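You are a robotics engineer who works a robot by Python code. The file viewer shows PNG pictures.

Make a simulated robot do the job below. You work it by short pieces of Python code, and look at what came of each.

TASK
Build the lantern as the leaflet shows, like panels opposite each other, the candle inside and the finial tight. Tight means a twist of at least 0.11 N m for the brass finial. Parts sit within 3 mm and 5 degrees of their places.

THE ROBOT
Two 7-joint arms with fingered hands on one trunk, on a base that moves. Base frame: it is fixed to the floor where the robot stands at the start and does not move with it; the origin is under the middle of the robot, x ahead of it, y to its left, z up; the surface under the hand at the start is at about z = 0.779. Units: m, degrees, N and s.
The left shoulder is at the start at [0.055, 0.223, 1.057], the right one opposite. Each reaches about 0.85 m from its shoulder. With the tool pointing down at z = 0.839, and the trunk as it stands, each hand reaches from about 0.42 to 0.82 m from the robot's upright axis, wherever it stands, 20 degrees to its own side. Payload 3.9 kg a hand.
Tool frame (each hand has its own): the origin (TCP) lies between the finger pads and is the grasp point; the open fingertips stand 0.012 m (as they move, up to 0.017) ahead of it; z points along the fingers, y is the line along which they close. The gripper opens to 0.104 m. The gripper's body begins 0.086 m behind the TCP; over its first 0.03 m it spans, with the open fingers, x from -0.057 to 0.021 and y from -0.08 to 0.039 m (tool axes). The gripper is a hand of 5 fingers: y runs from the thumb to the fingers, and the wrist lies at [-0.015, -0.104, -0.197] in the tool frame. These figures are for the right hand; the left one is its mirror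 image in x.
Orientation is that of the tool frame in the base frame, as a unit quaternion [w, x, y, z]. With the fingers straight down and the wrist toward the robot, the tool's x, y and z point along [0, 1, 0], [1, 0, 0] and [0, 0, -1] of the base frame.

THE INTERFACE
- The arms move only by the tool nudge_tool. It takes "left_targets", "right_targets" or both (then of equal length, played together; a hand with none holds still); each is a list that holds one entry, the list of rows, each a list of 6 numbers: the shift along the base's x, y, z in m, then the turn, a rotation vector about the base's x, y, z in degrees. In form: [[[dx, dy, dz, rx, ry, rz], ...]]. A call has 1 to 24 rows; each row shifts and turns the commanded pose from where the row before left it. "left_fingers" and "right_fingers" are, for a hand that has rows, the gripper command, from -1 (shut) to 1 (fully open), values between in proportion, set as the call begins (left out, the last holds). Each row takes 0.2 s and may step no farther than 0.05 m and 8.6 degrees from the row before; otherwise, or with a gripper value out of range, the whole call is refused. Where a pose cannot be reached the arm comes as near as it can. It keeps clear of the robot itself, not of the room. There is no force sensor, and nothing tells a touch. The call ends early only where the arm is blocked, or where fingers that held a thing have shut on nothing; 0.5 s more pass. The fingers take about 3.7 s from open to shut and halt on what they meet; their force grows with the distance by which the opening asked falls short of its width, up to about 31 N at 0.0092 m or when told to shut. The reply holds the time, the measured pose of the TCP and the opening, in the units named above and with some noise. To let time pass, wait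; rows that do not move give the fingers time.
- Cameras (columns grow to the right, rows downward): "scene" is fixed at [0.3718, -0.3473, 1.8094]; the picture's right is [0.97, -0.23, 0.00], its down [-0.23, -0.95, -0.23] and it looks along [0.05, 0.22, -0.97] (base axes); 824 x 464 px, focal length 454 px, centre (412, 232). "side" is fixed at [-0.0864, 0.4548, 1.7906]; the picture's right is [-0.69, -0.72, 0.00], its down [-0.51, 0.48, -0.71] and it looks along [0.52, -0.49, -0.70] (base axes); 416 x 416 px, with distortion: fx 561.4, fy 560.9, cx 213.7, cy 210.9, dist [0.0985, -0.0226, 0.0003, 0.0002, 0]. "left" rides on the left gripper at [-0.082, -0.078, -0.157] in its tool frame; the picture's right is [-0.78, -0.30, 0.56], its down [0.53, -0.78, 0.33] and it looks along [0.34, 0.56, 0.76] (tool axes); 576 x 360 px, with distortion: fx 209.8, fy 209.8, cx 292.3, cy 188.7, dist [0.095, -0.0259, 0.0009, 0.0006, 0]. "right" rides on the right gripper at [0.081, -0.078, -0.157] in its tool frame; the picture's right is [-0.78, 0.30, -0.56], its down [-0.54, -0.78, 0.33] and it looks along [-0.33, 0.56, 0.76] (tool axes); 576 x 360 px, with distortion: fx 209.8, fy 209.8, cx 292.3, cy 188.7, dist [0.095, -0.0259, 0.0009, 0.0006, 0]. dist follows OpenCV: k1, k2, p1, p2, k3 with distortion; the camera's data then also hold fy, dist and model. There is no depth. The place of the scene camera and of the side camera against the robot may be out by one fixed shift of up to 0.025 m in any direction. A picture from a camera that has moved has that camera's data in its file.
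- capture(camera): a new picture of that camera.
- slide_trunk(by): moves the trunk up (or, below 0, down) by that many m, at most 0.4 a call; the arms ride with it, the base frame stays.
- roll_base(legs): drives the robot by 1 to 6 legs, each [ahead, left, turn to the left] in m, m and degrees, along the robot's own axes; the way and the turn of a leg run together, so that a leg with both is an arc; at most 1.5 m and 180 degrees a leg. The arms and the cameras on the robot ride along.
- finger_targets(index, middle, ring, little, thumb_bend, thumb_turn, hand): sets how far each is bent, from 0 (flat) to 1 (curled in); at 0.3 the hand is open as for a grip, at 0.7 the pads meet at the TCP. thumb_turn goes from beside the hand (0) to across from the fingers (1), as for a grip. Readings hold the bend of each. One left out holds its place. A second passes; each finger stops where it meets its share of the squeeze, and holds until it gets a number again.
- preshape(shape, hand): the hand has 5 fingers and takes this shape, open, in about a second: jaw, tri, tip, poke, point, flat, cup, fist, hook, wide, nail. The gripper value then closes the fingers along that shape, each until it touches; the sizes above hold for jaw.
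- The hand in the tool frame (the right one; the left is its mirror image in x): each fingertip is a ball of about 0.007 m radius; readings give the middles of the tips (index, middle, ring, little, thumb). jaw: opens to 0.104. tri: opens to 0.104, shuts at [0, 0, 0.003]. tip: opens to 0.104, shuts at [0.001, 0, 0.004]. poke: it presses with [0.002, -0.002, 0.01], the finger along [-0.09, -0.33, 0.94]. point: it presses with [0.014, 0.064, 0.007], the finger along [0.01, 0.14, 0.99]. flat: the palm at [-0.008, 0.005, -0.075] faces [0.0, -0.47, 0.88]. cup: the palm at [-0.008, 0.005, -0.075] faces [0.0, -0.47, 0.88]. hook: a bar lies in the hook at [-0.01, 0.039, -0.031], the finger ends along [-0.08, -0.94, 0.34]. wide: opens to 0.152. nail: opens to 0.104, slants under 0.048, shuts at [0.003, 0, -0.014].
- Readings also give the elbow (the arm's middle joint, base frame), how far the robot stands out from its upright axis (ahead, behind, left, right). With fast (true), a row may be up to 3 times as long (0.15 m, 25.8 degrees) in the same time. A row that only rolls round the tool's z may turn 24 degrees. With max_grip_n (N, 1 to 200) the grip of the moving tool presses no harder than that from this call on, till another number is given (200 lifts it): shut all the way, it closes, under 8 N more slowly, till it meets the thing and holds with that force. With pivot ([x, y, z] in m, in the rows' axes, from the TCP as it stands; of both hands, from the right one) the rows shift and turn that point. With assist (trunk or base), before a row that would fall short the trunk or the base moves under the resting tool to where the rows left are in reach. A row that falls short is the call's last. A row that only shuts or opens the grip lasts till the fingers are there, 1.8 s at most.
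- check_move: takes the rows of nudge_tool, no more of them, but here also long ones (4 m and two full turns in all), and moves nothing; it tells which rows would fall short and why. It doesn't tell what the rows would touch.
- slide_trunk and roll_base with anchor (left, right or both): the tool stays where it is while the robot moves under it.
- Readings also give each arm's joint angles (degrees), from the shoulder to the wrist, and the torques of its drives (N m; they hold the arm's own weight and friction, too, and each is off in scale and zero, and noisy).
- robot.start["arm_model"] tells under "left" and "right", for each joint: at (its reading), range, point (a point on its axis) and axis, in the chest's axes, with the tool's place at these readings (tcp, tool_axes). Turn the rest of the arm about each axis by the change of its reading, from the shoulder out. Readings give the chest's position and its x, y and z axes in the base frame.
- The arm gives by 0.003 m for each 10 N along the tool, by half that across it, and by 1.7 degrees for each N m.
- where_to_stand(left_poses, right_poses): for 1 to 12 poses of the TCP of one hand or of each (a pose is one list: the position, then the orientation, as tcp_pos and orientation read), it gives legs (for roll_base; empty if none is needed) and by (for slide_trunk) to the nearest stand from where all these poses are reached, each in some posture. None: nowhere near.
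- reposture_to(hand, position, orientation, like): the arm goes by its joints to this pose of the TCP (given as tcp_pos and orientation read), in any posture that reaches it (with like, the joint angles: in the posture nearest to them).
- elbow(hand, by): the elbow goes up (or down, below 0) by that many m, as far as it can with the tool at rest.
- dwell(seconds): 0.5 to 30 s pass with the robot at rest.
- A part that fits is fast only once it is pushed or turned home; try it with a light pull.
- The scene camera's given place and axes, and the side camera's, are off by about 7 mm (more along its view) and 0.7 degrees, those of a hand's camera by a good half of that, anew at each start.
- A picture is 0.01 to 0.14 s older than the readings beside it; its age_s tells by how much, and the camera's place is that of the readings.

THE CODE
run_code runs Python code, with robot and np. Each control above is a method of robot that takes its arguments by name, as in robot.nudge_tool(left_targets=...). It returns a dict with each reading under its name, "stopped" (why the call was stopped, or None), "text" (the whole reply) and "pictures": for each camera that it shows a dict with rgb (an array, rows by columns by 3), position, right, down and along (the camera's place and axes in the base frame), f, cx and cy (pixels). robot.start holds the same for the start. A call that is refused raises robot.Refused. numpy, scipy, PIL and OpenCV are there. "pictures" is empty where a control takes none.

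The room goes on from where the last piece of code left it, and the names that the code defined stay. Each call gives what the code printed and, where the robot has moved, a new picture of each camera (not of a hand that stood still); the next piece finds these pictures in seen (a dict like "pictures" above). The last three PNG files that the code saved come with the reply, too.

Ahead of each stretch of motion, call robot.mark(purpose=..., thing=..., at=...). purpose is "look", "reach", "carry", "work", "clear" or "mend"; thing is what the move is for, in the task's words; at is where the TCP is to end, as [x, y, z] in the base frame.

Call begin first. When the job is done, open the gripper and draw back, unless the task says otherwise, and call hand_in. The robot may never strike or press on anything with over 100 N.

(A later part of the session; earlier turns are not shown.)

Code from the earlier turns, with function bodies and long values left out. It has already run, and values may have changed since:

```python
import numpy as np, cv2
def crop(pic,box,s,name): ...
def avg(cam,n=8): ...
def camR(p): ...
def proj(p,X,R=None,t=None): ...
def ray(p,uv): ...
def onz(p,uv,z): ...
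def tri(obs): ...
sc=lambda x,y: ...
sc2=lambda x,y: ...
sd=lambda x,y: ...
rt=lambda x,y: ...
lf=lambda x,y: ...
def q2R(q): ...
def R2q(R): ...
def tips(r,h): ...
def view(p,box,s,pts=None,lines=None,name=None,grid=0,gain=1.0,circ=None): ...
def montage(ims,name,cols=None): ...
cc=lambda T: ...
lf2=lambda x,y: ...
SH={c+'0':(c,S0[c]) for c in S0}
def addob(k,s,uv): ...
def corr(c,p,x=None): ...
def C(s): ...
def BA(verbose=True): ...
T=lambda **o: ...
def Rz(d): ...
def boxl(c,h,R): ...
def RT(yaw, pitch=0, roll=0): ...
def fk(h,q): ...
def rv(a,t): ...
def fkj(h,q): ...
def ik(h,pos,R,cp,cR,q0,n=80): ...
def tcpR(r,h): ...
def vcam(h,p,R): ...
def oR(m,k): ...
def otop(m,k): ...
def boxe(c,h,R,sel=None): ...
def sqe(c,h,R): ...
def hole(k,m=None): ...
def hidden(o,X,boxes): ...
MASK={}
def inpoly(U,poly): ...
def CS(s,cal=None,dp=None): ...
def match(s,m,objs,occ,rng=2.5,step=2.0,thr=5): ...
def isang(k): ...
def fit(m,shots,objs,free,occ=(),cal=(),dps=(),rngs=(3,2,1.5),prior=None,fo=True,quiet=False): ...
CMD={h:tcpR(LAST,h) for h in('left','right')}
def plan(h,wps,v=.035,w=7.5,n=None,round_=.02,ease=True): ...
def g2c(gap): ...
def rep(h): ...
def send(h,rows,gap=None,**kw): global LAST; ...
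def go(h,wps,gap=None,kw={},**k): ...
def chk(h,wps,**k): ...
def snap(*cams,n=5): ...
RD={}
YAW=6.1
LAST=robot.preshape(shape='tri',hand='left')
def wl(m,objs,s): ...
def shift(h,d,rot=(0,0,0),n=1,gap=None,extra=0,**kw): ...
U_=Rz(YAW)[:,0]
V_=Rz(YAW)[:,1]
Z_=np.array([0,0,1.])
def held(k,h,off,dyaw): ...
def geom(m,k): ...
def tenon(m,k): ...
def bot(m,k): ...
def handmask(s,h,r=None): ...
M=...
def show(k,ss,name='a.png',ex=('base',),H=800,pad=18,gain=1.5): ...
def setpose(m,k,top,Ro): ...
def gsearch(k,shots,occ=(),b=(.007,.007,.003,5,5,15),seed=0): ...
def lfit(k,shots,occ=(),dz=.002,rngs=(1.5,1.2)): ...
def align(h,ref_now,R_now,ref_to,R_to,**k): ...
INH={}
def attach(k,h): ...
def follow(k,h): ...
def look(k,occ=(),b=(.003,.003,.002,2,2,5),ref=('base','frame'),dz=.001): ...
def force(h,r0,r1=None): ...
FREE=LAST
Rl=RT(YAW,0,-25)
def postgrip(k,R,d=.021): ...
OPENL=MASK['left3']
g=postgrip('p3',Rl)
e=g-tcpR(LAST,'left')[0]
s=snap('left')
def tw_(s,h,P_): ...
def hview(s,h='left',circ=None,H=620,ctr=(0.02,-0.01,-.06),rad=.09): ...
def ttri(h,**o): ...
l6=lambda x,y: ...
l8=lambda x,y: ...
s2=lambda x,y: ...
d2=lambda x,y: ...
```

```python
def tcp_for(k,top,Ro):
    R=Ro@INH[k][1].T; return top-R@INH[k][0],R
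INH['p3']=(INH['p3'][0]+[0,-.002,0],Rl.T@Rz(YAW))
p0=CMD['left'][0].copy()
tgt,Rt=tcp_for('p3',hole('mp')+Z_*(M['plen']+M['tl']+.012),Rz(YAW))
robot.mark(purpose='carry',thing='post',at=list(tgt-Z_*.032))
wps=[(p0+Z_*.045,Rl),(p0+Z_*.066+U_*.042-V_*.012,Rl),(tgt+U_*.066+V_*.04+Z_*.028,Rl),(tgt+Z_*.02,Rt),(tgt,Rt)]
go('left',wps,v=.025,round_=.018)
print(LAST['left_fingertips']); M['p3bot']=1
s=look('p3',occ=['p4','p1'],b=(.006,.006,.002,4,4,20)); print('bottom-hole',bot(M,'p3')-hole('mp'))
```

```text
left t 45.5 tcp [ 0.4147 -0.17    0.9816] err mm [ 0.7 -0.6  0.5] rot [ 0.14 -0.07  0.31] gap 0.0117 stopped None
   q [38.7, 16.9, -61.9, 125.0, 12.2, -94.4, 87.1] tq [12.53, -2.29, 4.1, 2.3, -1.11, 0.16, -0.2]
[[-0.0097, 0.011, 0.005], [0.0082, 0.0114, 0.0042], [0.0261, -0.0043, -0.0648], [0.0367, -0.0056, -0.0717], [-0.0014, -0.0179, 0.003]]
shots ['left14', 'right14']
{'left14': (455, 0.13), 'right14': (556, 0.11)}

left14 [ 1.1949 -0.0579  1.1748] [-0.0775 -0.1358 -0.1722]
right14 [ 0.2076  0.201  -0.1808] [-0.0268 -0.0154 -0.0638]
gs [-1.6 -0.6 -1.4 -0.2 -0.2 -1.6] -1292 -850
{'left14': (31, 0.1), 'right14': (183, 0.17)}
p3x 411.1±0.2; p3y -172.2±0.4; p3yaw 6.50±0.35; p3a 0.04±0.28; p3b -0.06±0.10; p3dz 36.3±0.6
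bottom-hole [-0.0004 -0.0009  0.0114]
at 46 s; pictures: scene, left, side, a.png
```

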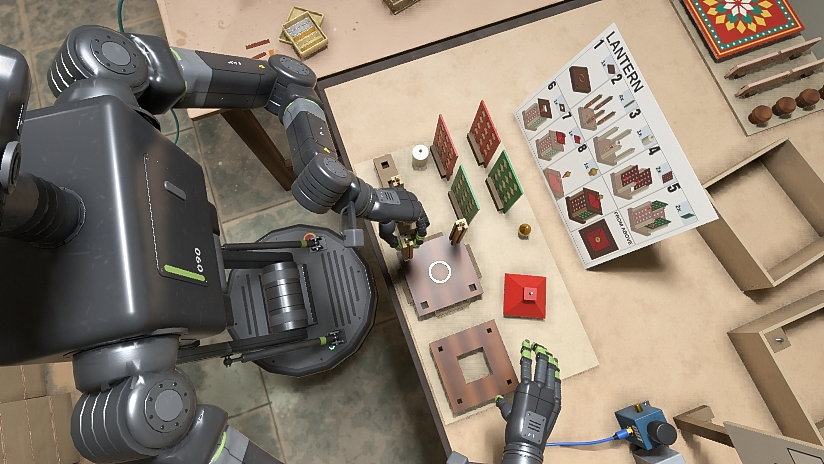

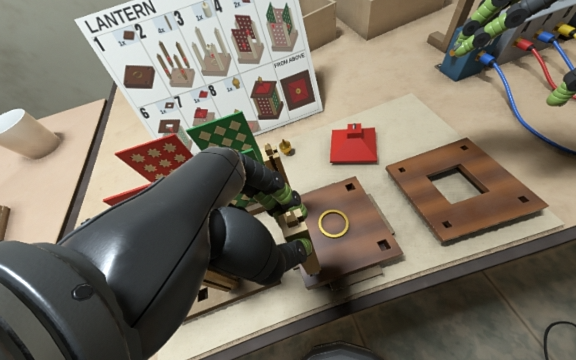

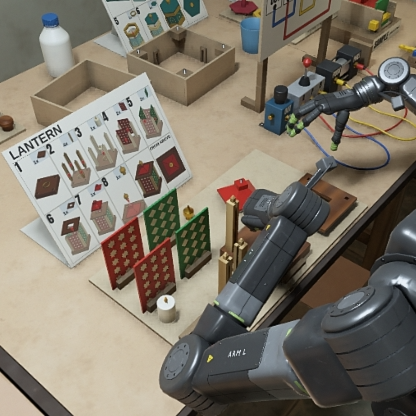

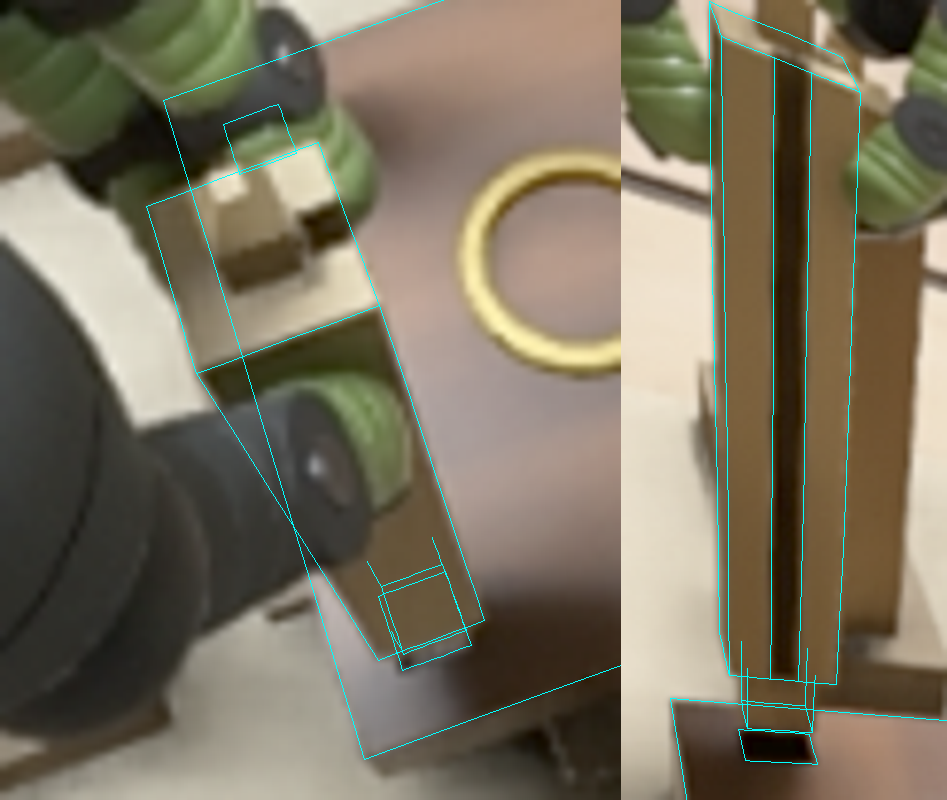

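```python
def zrows(ds): return [[0,0,float(d),0,0,0] for d in ds]
def ez(h): return tcpR(LAST,h)[0][2]-CMD[h][0][2]
def seat_post(k,c,yaw):
    global FREE
    F0=LAST; z0=ez('left'); dR=Rz(yaw)@oR(M,k).T; p=tcpR(LAST,'left')[0]; b=bot(M,k); hgt=b[2]-hole(c)[2]
    d=hole(c)+dR@(p-b)-p; Rn=dR@CMD['left'][1]; pc=CMD['left'][0]+d
    go('left',[(pc+Z_*min(.005,hgt*.6),Rn),(pc-Z_*.007,Rn)],v=.005,w=2,round_=.002)
    F=force('left',F0)
    if ez('left')-z0>.002 or F[2]>4: print('RESISTANCE'); return False
    FREE=LAST; z0=ez('left')
    robot.mark(purpose='work',thing='post',at=list(tcpR(LAST,'left')[0]-Z_*.013))
    send('left',zrows([-.003,-.004,-.004,-.004,-.003,-.002,-.001])); force('left',FREE); give=ez('left')-z0; print('give',give)
    up=give+.003
    send('left',zrows(up*np.array([.35,.35,.2,.1]))); force('left',FREE); print('pull give',ez('left')-z0); return True
seat_post('p3','mp',YAW)
s=look('p3',occ=['p4','p1'],b=(.003,.003,.004,2,2,5),dz=.003); print('bottom-hole',bot(M,'p3')-hole('mp'))
```

```text
left t 47.0 tcp [ 0.415  -0.1689  0.9629] err mm [ 0.5 -0.5  0.2] rot [ 0.02 -0.04  0.35] gap 0.0117 stopped None
   q [37.5, 18.5, -63.3, 123.8, 11.3, -90.9, 87.4] tq [12.03, -2.04, 4.18, 2.22, -1.21, 0.23, -0.25]
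   ext F [-0.3 -0.2  0.7] T [0.11 0.16 0.07]
left t 48.6 tcp [ 0.415  -0.1682  0.9498] err mm [0.5 0.2 8.1] rot [-0.14 -0.38  0.35] gap 0.0117 stopped None
   q [35.8, 19.1, -64.2, 122.6, 9.3, -88.0, 87.5] tq [8.18, -0.15, 1.12, -0.74, -0.36, -0.85, -0.42]
   ext F [ 0.7  0.4 10.5] T [ 0.02  0.21 -0.16]
give 0.007900000000000018
left t 49.9 tcp [ 0.414  -0.1697  0.9533] err mm [-0.5 -1.3  0.7] rot [0.25 0.05 0.34] gap 0.0117 stopped None
   q [36.2, 18.7, -63.8, 123.1, 9.9, -89.6, 87.3] tq [12.87, -2.92, 4.4, 2.84, -1.12, 0.06, -0.17]
   ext F [ 1.2 -0.3 -2.9] T [-0.26 -0.28 -0.17]
pull give 0.000500000000000056
shots ['left15', 'right15']
{'left15': (482, 0.11), 'right15': (537, 0.11)}

left15 [0.0169 0.3858 0.7052] [-0.072  -0.1774 -0.155 ]
right15 [ 0.1637  0.1623 -0.1521] [-0.0175 -0.0228 -0.0617]
gs [ 0.5  1.9  1.5 -0.7 -0.3 -1.7] -1313 -1134
{'left15': (33, 0.12), 'right15': (177, 0.18)}
p3x 410.9±0.2; p3y -170.0±0.4; p3yaw 5.66±0.38; p3a -0.40±0.25; p3b -0.08±0.09; p3dz 7.7±0.9
bottom-hole [-0.0003 -0.     -0.0172]
at 50 s; pictures: scene, left, side, a.png
```

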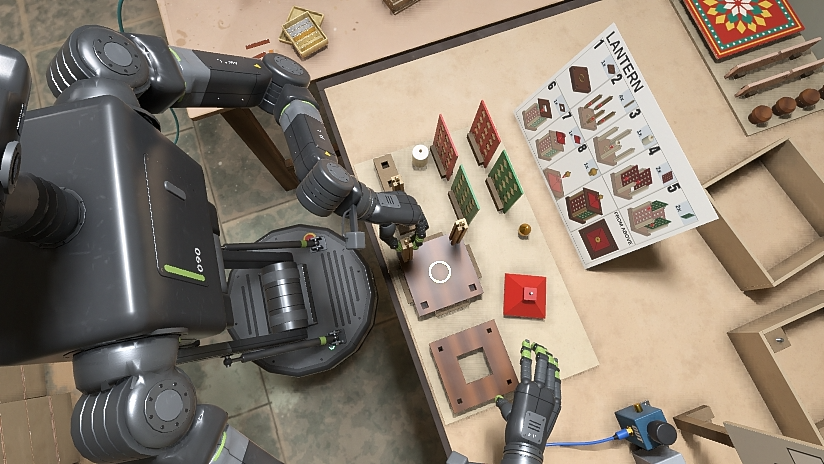

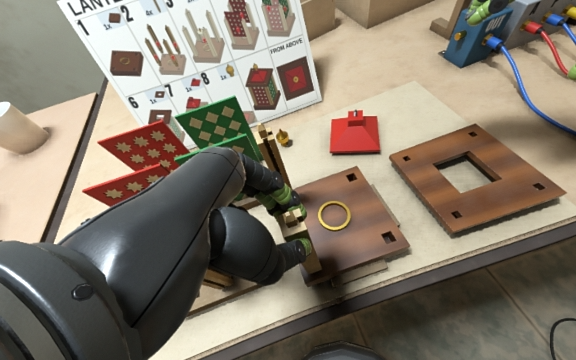

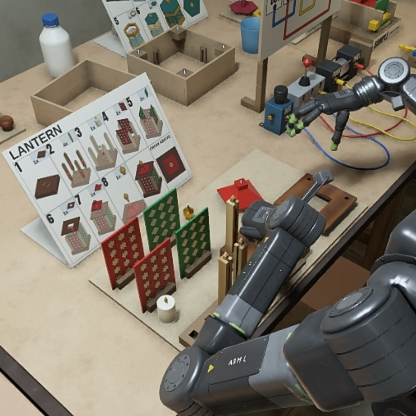

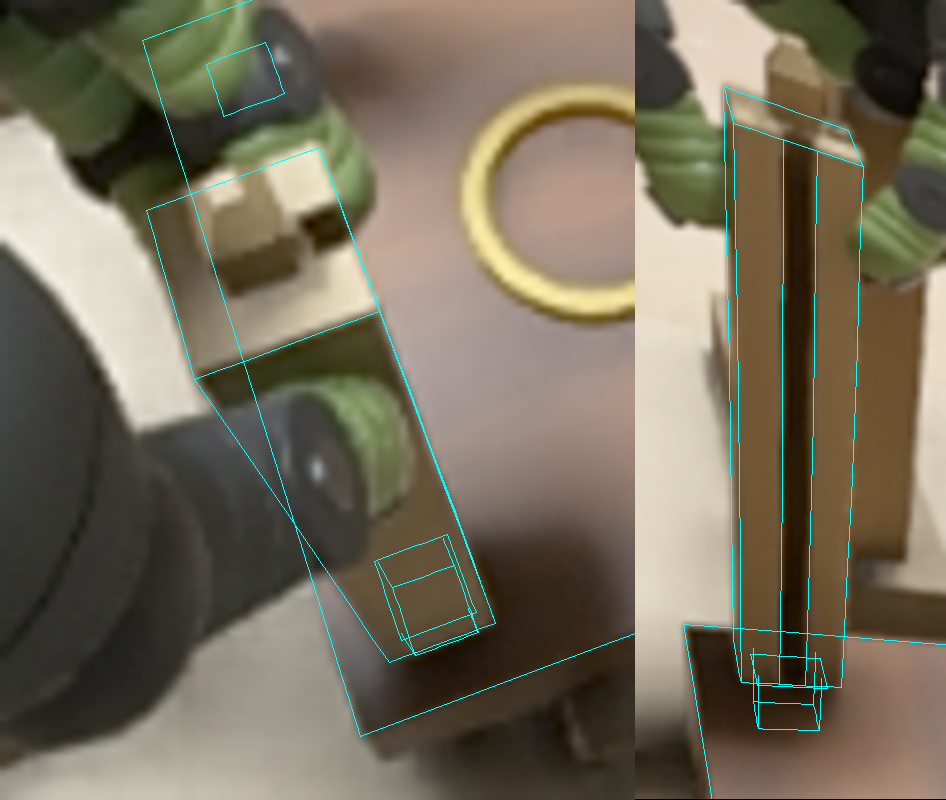

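```python
def diffim(a,b,box,s=5,g=4):
    A=SH[a][1]['rgb'].astype(float);B=SH[b][1]['rgb'].astype(float)
    return view(dict(rgb=np.clip(128+g*(B*A.mean()/B.mean()-A),0,255).astype(np.uint8)),box,s)
montage([diffim('right9','right10',(40,90,240,260),4),diffim('right10','right11',(40,90,240,260),4),diffim('right2','right12',(40,90,240,260),4),diffim('right14','right15',(40,20,240,260),4)],'a.png',2)
print(LAST['left_fingertips'])
```

```text
[[-0.0093, 0.011, 0.0045], [0.0082, 0.0114, 0.0042], [0.0261, -0.0043, -0.0648], [0.0367, -0.0056, -0.0717], [-0.0006, -0.0176, 0.0032]]
at 50 s; pictures: a.png
```

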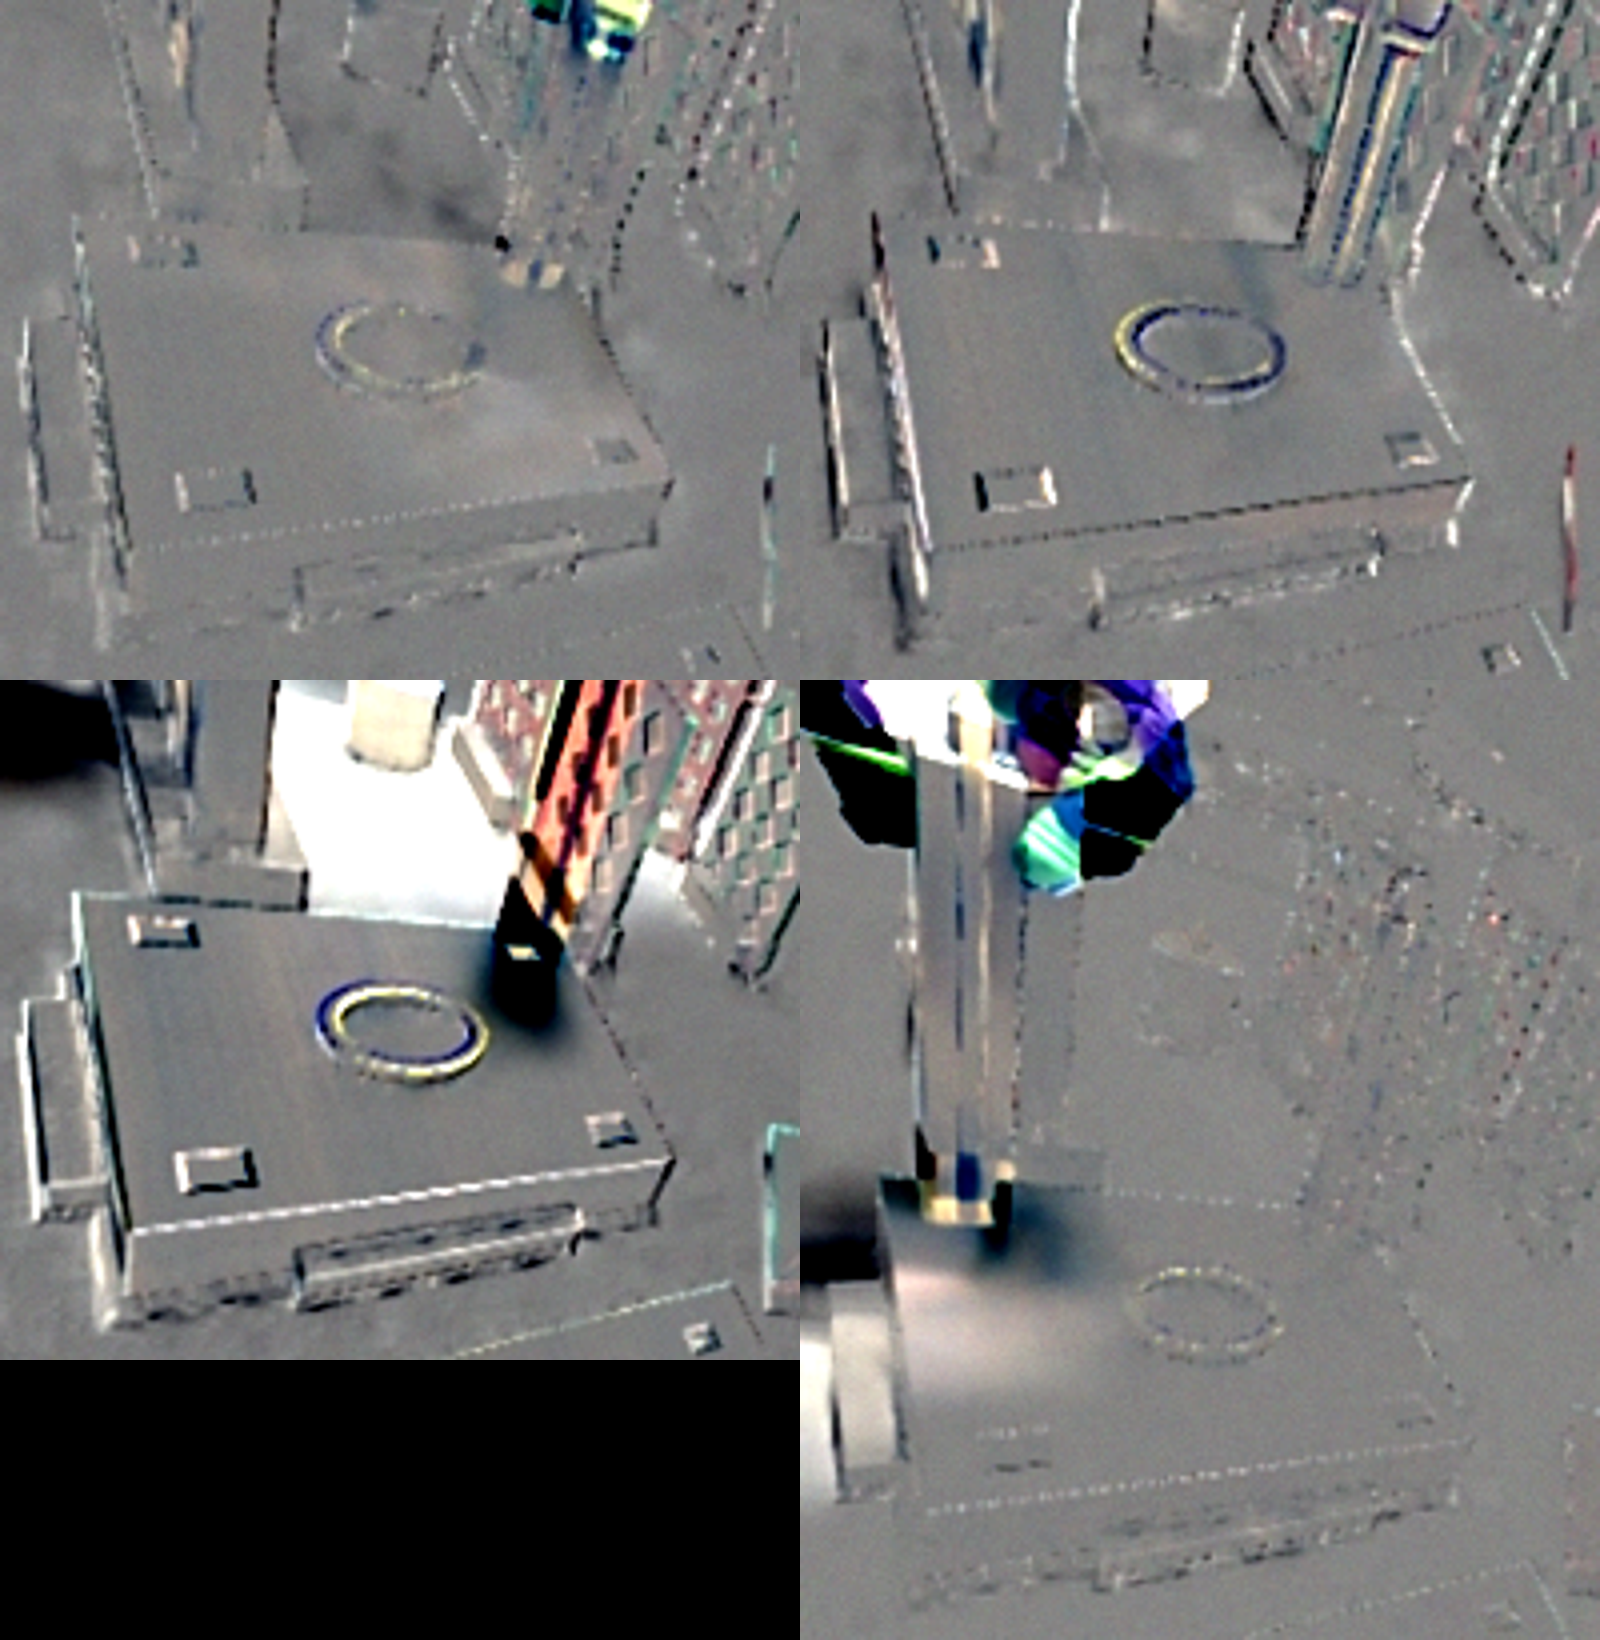

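```python
robot.mark(purpose='work',thing='post',at=[0.415,-0.169,0.95])
send('left',zrows([.003,.006,.006,.003])); F0=LAST
send('left',zrows([-.002,-.004,-.004,-.003])); force('left',F0); FREE=LAST; z0=ez('left')
if z0<.002:
    send('left',zrows([-.004,-.004,-.004,-.004,-.003,-.003,-.002])); force('left',FREE); print('give',ez('left')-z0)
print(LAST['left_fingertips'])
s=look('p3',occ=['p4','p1'],b=(.003,.003,.004,2,2,5),dz=.003); print('bottom-hole',bot(M,'p3')-hole('mp'))
```

```text
left t 51.2 tcp [ 0.4124 -0.1687  0.9706] err mm [-2.1 -0.3  0. ] rot [0.25 0.05 0.34] gap 0.0117 stopped None
   q [37.6, 17.7, -62.5, 124.5, 11.5, -92.6, 86.8] tq [12.93, -2.52, 4.22, 2.31, -1.17, 0.1, -0.17]
left t 52.3 tcp [ 0.4142 -0.1679  0.9572] err mm [-0.3  0.5 -0.4] rot [0.25 0.05 0.34] gap 0.0117 stopped None
   q [37.0, 18.8, -63.7, 123.5, 10.7, -90.1, 87.5] tq [12.08, -1.96, 4.12, 2.41, -1.23, 0.23, -0.17]
   ext F [ 0.5 -0.7  1.3] T [0.32 0.32 0.08]
left t 54.0 tcp [ 0.4147 -0.1691  0.9381] err mm [ 0.2 -0.7  4.5] rot [-0.04 -0.31  0.25] gap 0.0119 stopped None
   q [35.0, 19.5, -64.8, 121.7, 8.4, -86.5, 87.7] tq [9.43, -0.26, 2.56, 0.24, -0.6, -0.66, -0.36]
   ext F [-0.  -0.8  6.4] T [-0.03 -0.12  0.04]
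give 0.0049000000000000155
[[-0.0093, 0.011, 0.0045], [0.0082, 0.0114, 0.0042], [0.0261, -0.0043, -0.0648], [0.0367, -0.0056, -0.0717], [-0.0006, -0.0176, 0.0032]]
shots ['left16', 'right16']
{'left16': (488, 0.12), 'right16': (532, 0.12)}

left16 [ 0.8365  0.0517 -0.074 ] [-0.0551 -0.1185 -0.1224]
right16 [-0.1115  0.5943  0.3558] [-0.0473 -0.0958 -0.0548]
gs [ 0.  -1.9  4.   0.5  0.4 -0.4] -1111 -983
{'left16': (27, 0.14), 'right16': (167, 0.13)}
p3x 411.8±0.2; p3y -171.0±0.4; p3yaw 6.10±0.40; p3a -0.18±0.28; p3b 0.13±0.11; p3dz -3.6±3.0
bottom-hole [-0.0001 -0.0005 -0.0285]
at 54 s; pictures: scene, left, side, a.png
```

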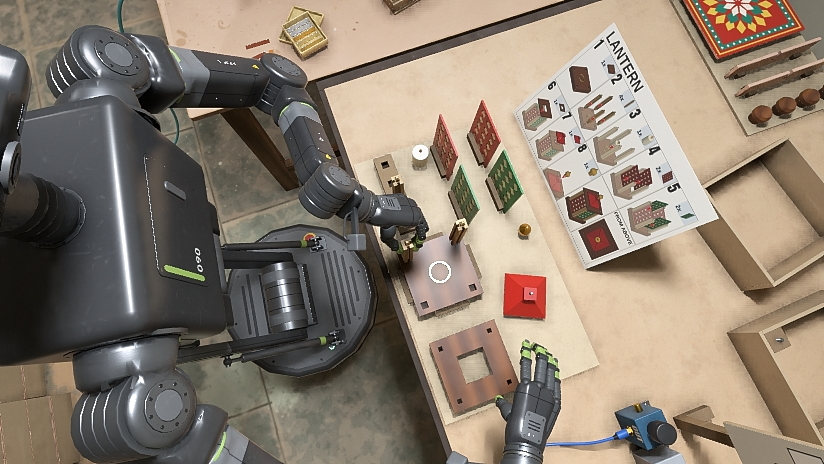

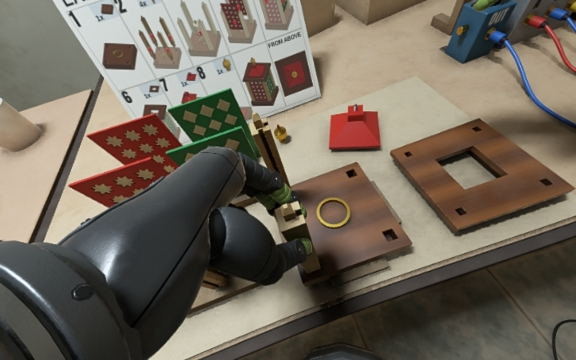

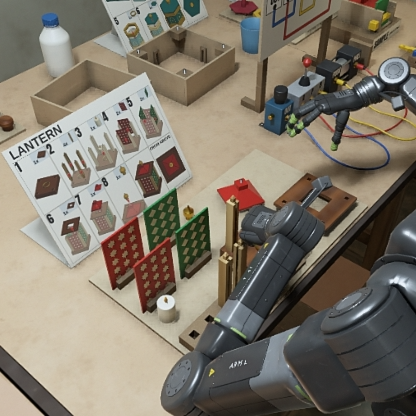

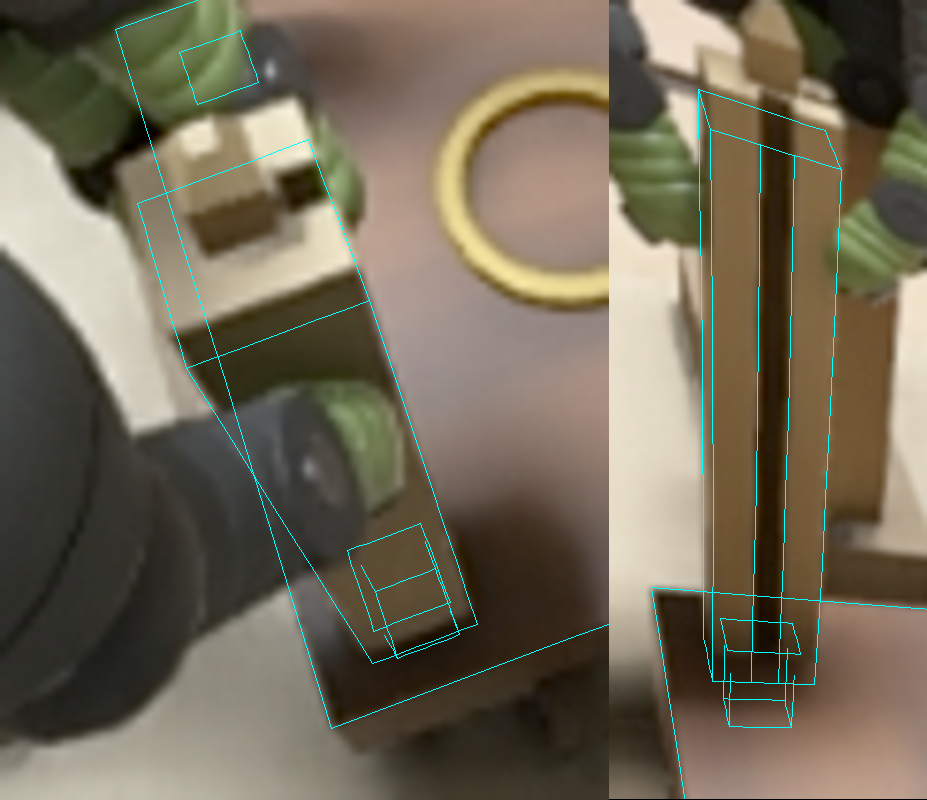

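```python
s0=snap('side','scene',n=3)
send('left',zrows([.003,.003,.002,.001])); force('left',FREE); print('pull give',ez('left')-z0)
s=snap('side','scene','right',n=4)
montage([view(CS(a),(205,190,265,310),6,lines=wl(M,['p1','p2','p4'],a),gain=1.4) for a in(s0[0],s[0])]+[diffim('right16',s[2],(40,20,240,260),3.5)],'a.png')
```

```text
shots ['side17', 'scene17']
left t 55.1 tcp [ 0.4149 -0.169   0.9425] err mm [ 0.4 -0.6 -0.1] rot [ 0.18 -0.03  0.35] gap 0.011 stopped None
   q [35.3, 19.2, -64.4, 122.2, 9.0, -87.8, 87.4] tq [12.89, -2.62, 4.49, 3.11, -1.13, 0.17, -0.21]
   ext F [ 0.9 -0.4 -3. ] T [-0.25 -0.29  0.01]
pull give 0.00029999999999996696
shots ['side18', 'scene18', 'right18']
at 55 s; pictures: scene, left, side, a.png
```

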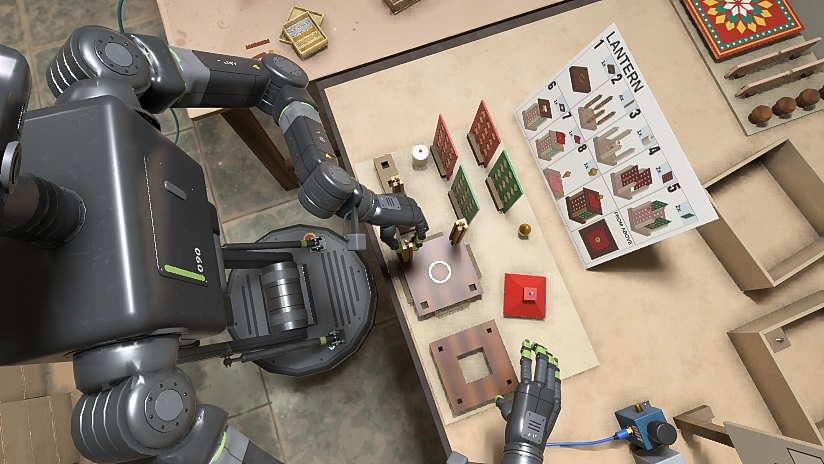

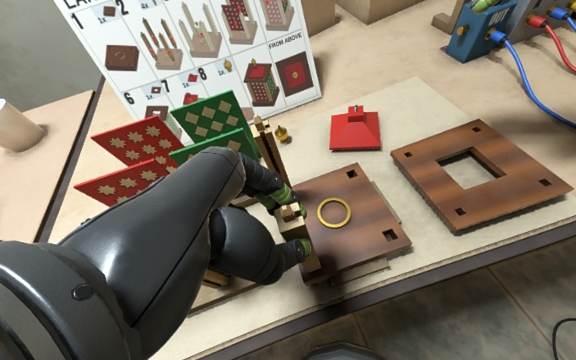

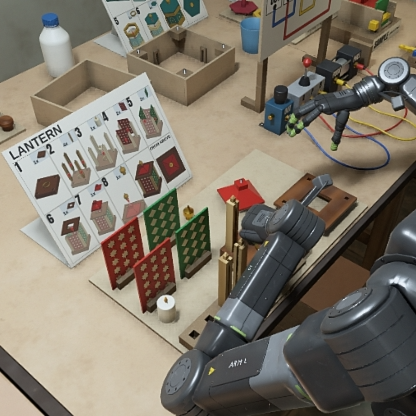

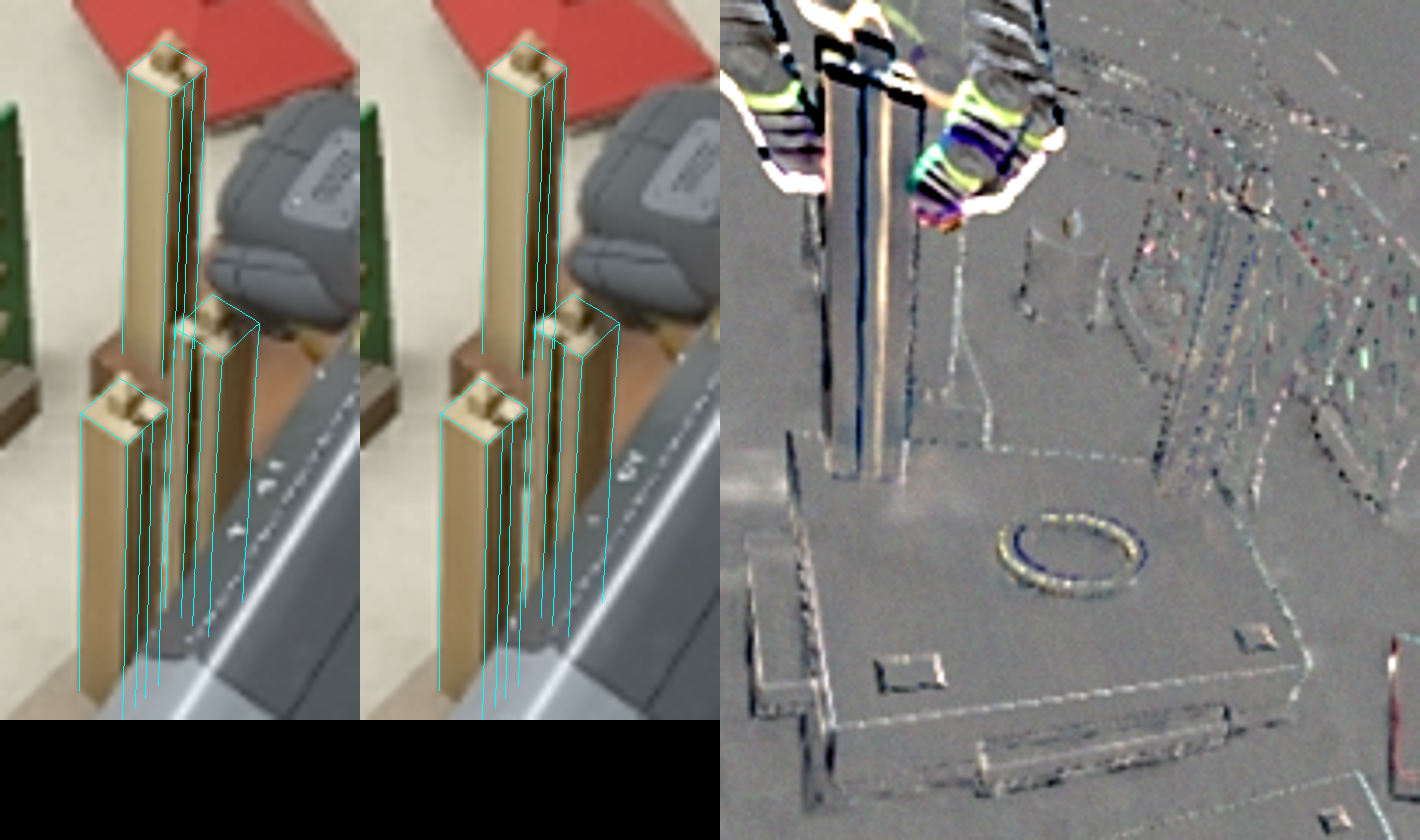

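```python
send('left',zrows([.003,.005,.005,.003]),gap=0,max_grip_n=200); F0=LAST; print(LAST['left_fingertips'])
send('left',zrows([-.002,-.004,-.005,-.003])); force('left',F0); FREE=LAST; z0=ez('left')
send('left',zrows([-.003,-.004,-.004,-.003,-.002,-.0015])); force('left',FREE); give=ez('left')-z0; print('give',give)
print(LAST['left_fingertips']); sa=snap('right',n=4)
send('left',zrows((give+.003)*np.array([.35,.35,.2,.1]))); force('left',FREE); print('pull give',ez('left')-z0)
sb=snap('right',n=4); diffim(sa[0],sb[0],(40,20,240,260),4).save('a.png')
```

```text
left t 56.4 tcp [ 0.4151 -0.1683  0.9577] err mm [ 0.6  0.1 -0.9] rot [ 0.35  0.05 -0.08] gap 0.0089 stopped None
   q [36.6, 18.4, -63.4, 123.4, 10.4, -90.3, 86.7] tq [12.99, -2.74, 4.89, 2.8, -1.48, 0.37, 0.03]
[[-0.0089, 0.0058, 0.0018], [0.0094, 0.0141, 0.0047], [0.0251, -0.0043, -0.0651], [0.0367, -0.0056, -0.0717], [0.0054, -0.0139, 0.0014]]
left t 57.6 tcp [ 0.4155 -0.1683  0.9512] err mm [1.  0.1 6.6] rot [ 0.04 -0.34 -0.24] gap 0.0095 stopped None
   q [36.4, 19.2, -64.2, 122.8, 9.9, -88.3, 87.3] tq [8.41, 0.33, 1.79, -0.35, -0.32, -0.91, -0.13]
   ext F [ 1.1 -1.5 11.4] T [0.31 0.04 0.03]
left t 59.3 tcp [ 0.4172 -0.1708  0.9334] err mm [ 2.7 -2.4  6.3] rot [ 0.13 -0.62  0.32] gap 0.0089 stopped None
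   q [34.6, 19.7, -65.2, 120.9, 7.4, -85.3, 87.8] tq [8.34, 0.24, 1.48, 1.0, -0.14, -1.17, -0.48]
   ext F [ 4.  -2.3 -3.1] T [-0.27  0.13  0.12]
give -0.000300000000000078
[[-0.0062, 0.0043, 0.0019], [0.0098, 0.0052, 0.0013], [0.0256, -0.0042, -0.0663], [0.0367, -0.0056, -0.0717], [-0.0027, -0.0033, -0.0023]]
shots ['right19']
left t 60.8 tcp [ 0.4152 -0.1705  0.933 ] err mm [ 0.7 -2.1  3.2] rot [-0.46 -0.61  0.14] gap 0.0 stopped None
   q [34.2, 19.8, -65.1, 121.2, 7.5, -84.9, 88.0] tq [10.44, 0.56, 3.57, 1.55, -0.98, -1.21, -0.48]
   ext F [ 2.  -4.7 -7.7] T [-0.4  -0.    0.15]
pull give -0.0033999999999999586
shots ['right20']
at 61 s; pictures: scene, left, side, a.png
```

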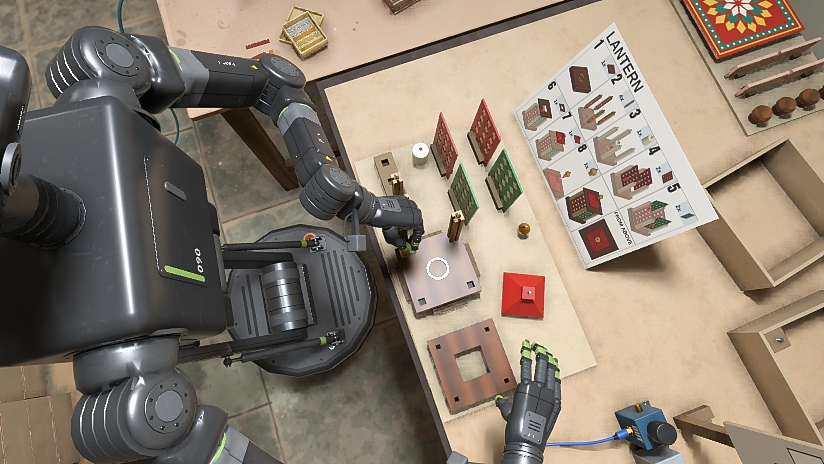

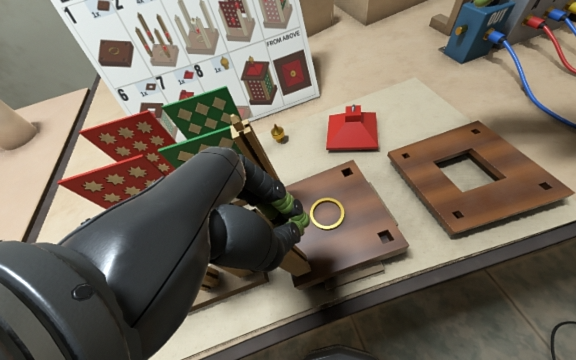

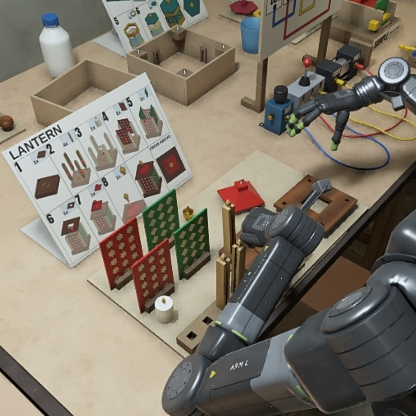

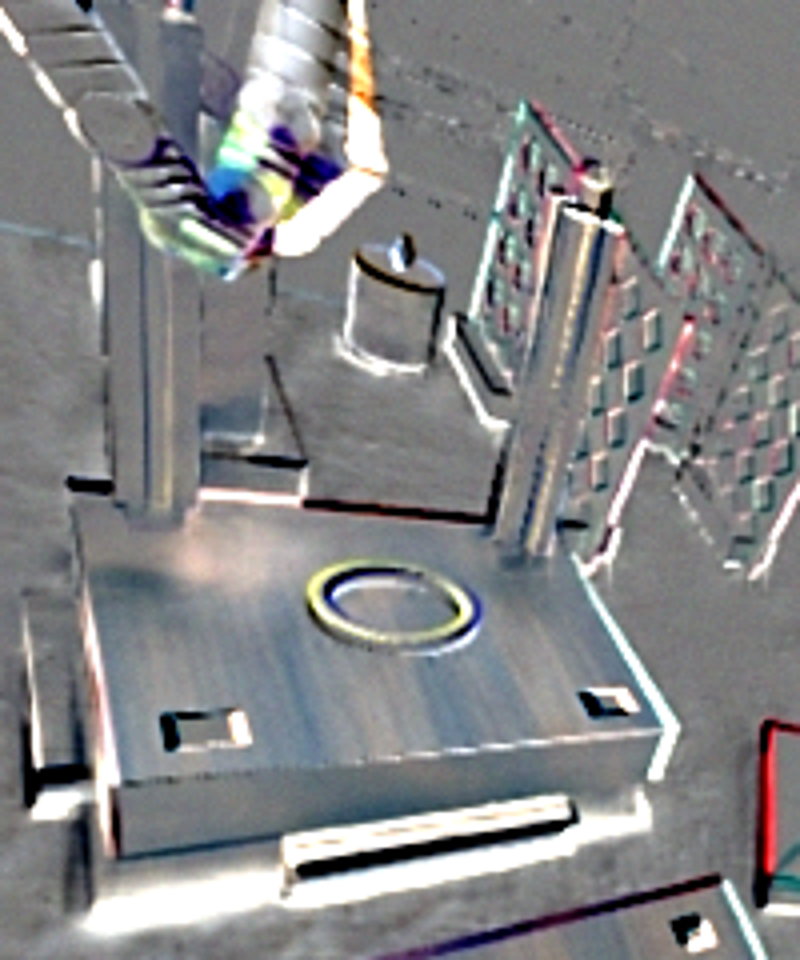

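```python
print(LAST['text'])
s=snap('left','right','scene','side',n=5)
montage([view(CS('right18'),(20,0,260,270),3.6,gain=1.4),view(CS(s[1]),(20,0,260,270),3.6,gain=1.4)],'a.png')
montage([view(CS(s[0]),(180,100,430,320),4,gain=1.6),view(CS(s[3]),(190,170,330,330),6,gain=1.5)],'b.png')
montage([view(CS('scene18'),(360,150,500,330),6,gain=1.3),view(CS(s[2]),(360,150,500,330),6,gain=1.3)],'c.png')
```

```text
time_s: 60.8
left_tcp_pos: [0.4152, -0.1705, 0.933]
left_orientation: [0.167, 0.654, 0.723, -0.145]
left_finger_gap: 0.0
left_shape: tri
left_bend: [0.7, 0.73, 1.0, 1.0, 0.7, 1.0]
left_fingertips: [[-0.0082, 0.0041, 0.0044], [0.0088, -0.0017, 0.002], [0.0259, -0.0032, -0.0664], [0.0367, -0.0056, -0.0717], [-0.0018, -0.0008, -0.0006]]
left_joint angles: [34.2, 19.8, -65.1, 121.2, 7.5, -84.9, 88.0]
left_joint torques: [10.44, 0.56, 3.57, 1.55, -0.98, -1.21, -0.48]
left_elbow: [0.233, 0.1972, 0.9988]
right_tcp_pos: [0.5417, -0.4461, 0.9703]
right_orientation: [-0.006, 0.317, 0.92, 0.232]
right_finger_gap: 0.1036
right_shape: jaw
right_bend: [0.3, 0.3, 0.3, 0.3, 0.3, 0.97]
right_fingertips: [[0.0063, 0.0582, 0.0028], [-0.0109, 0.0591, 0.0043], [-0.0272, 0.0586, -0.0002], [-0.0427, 0.0573, -0.0187], [0.0, -0.0587, 0.0013]]
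right_joint angles: [25.2, 43.8, -5.0, 77.6, 98.9, -73.6, -55.8]
right_joint torques: [10.36, 10.12, 5.96, 5.74, 0.99, 0.39, -0.01]
right_elbow: [0.1689, -0.5709, 1.0482]
left joints allow a turn about the tool's z of: [260.0, -40.0]
trunk travel left (down, up): [-0.369, 0.022]
robot x, y, heading: [0.0382, -0.1235, 0.2]
stands out: [0.578, 0.319, 0.383, 0.551]
chest position: [0.0099, -0.1241, 1.256]
chest axes: [[1.0, 0.0, -0.0033], [0.0, 1.0, 0.0023], [0.0033, -0.0023, 1.0]]
shots ['left21', 'right21', 'scene21', 'side21']
at 61 s; pictures: a.png, b.png, c.png
```

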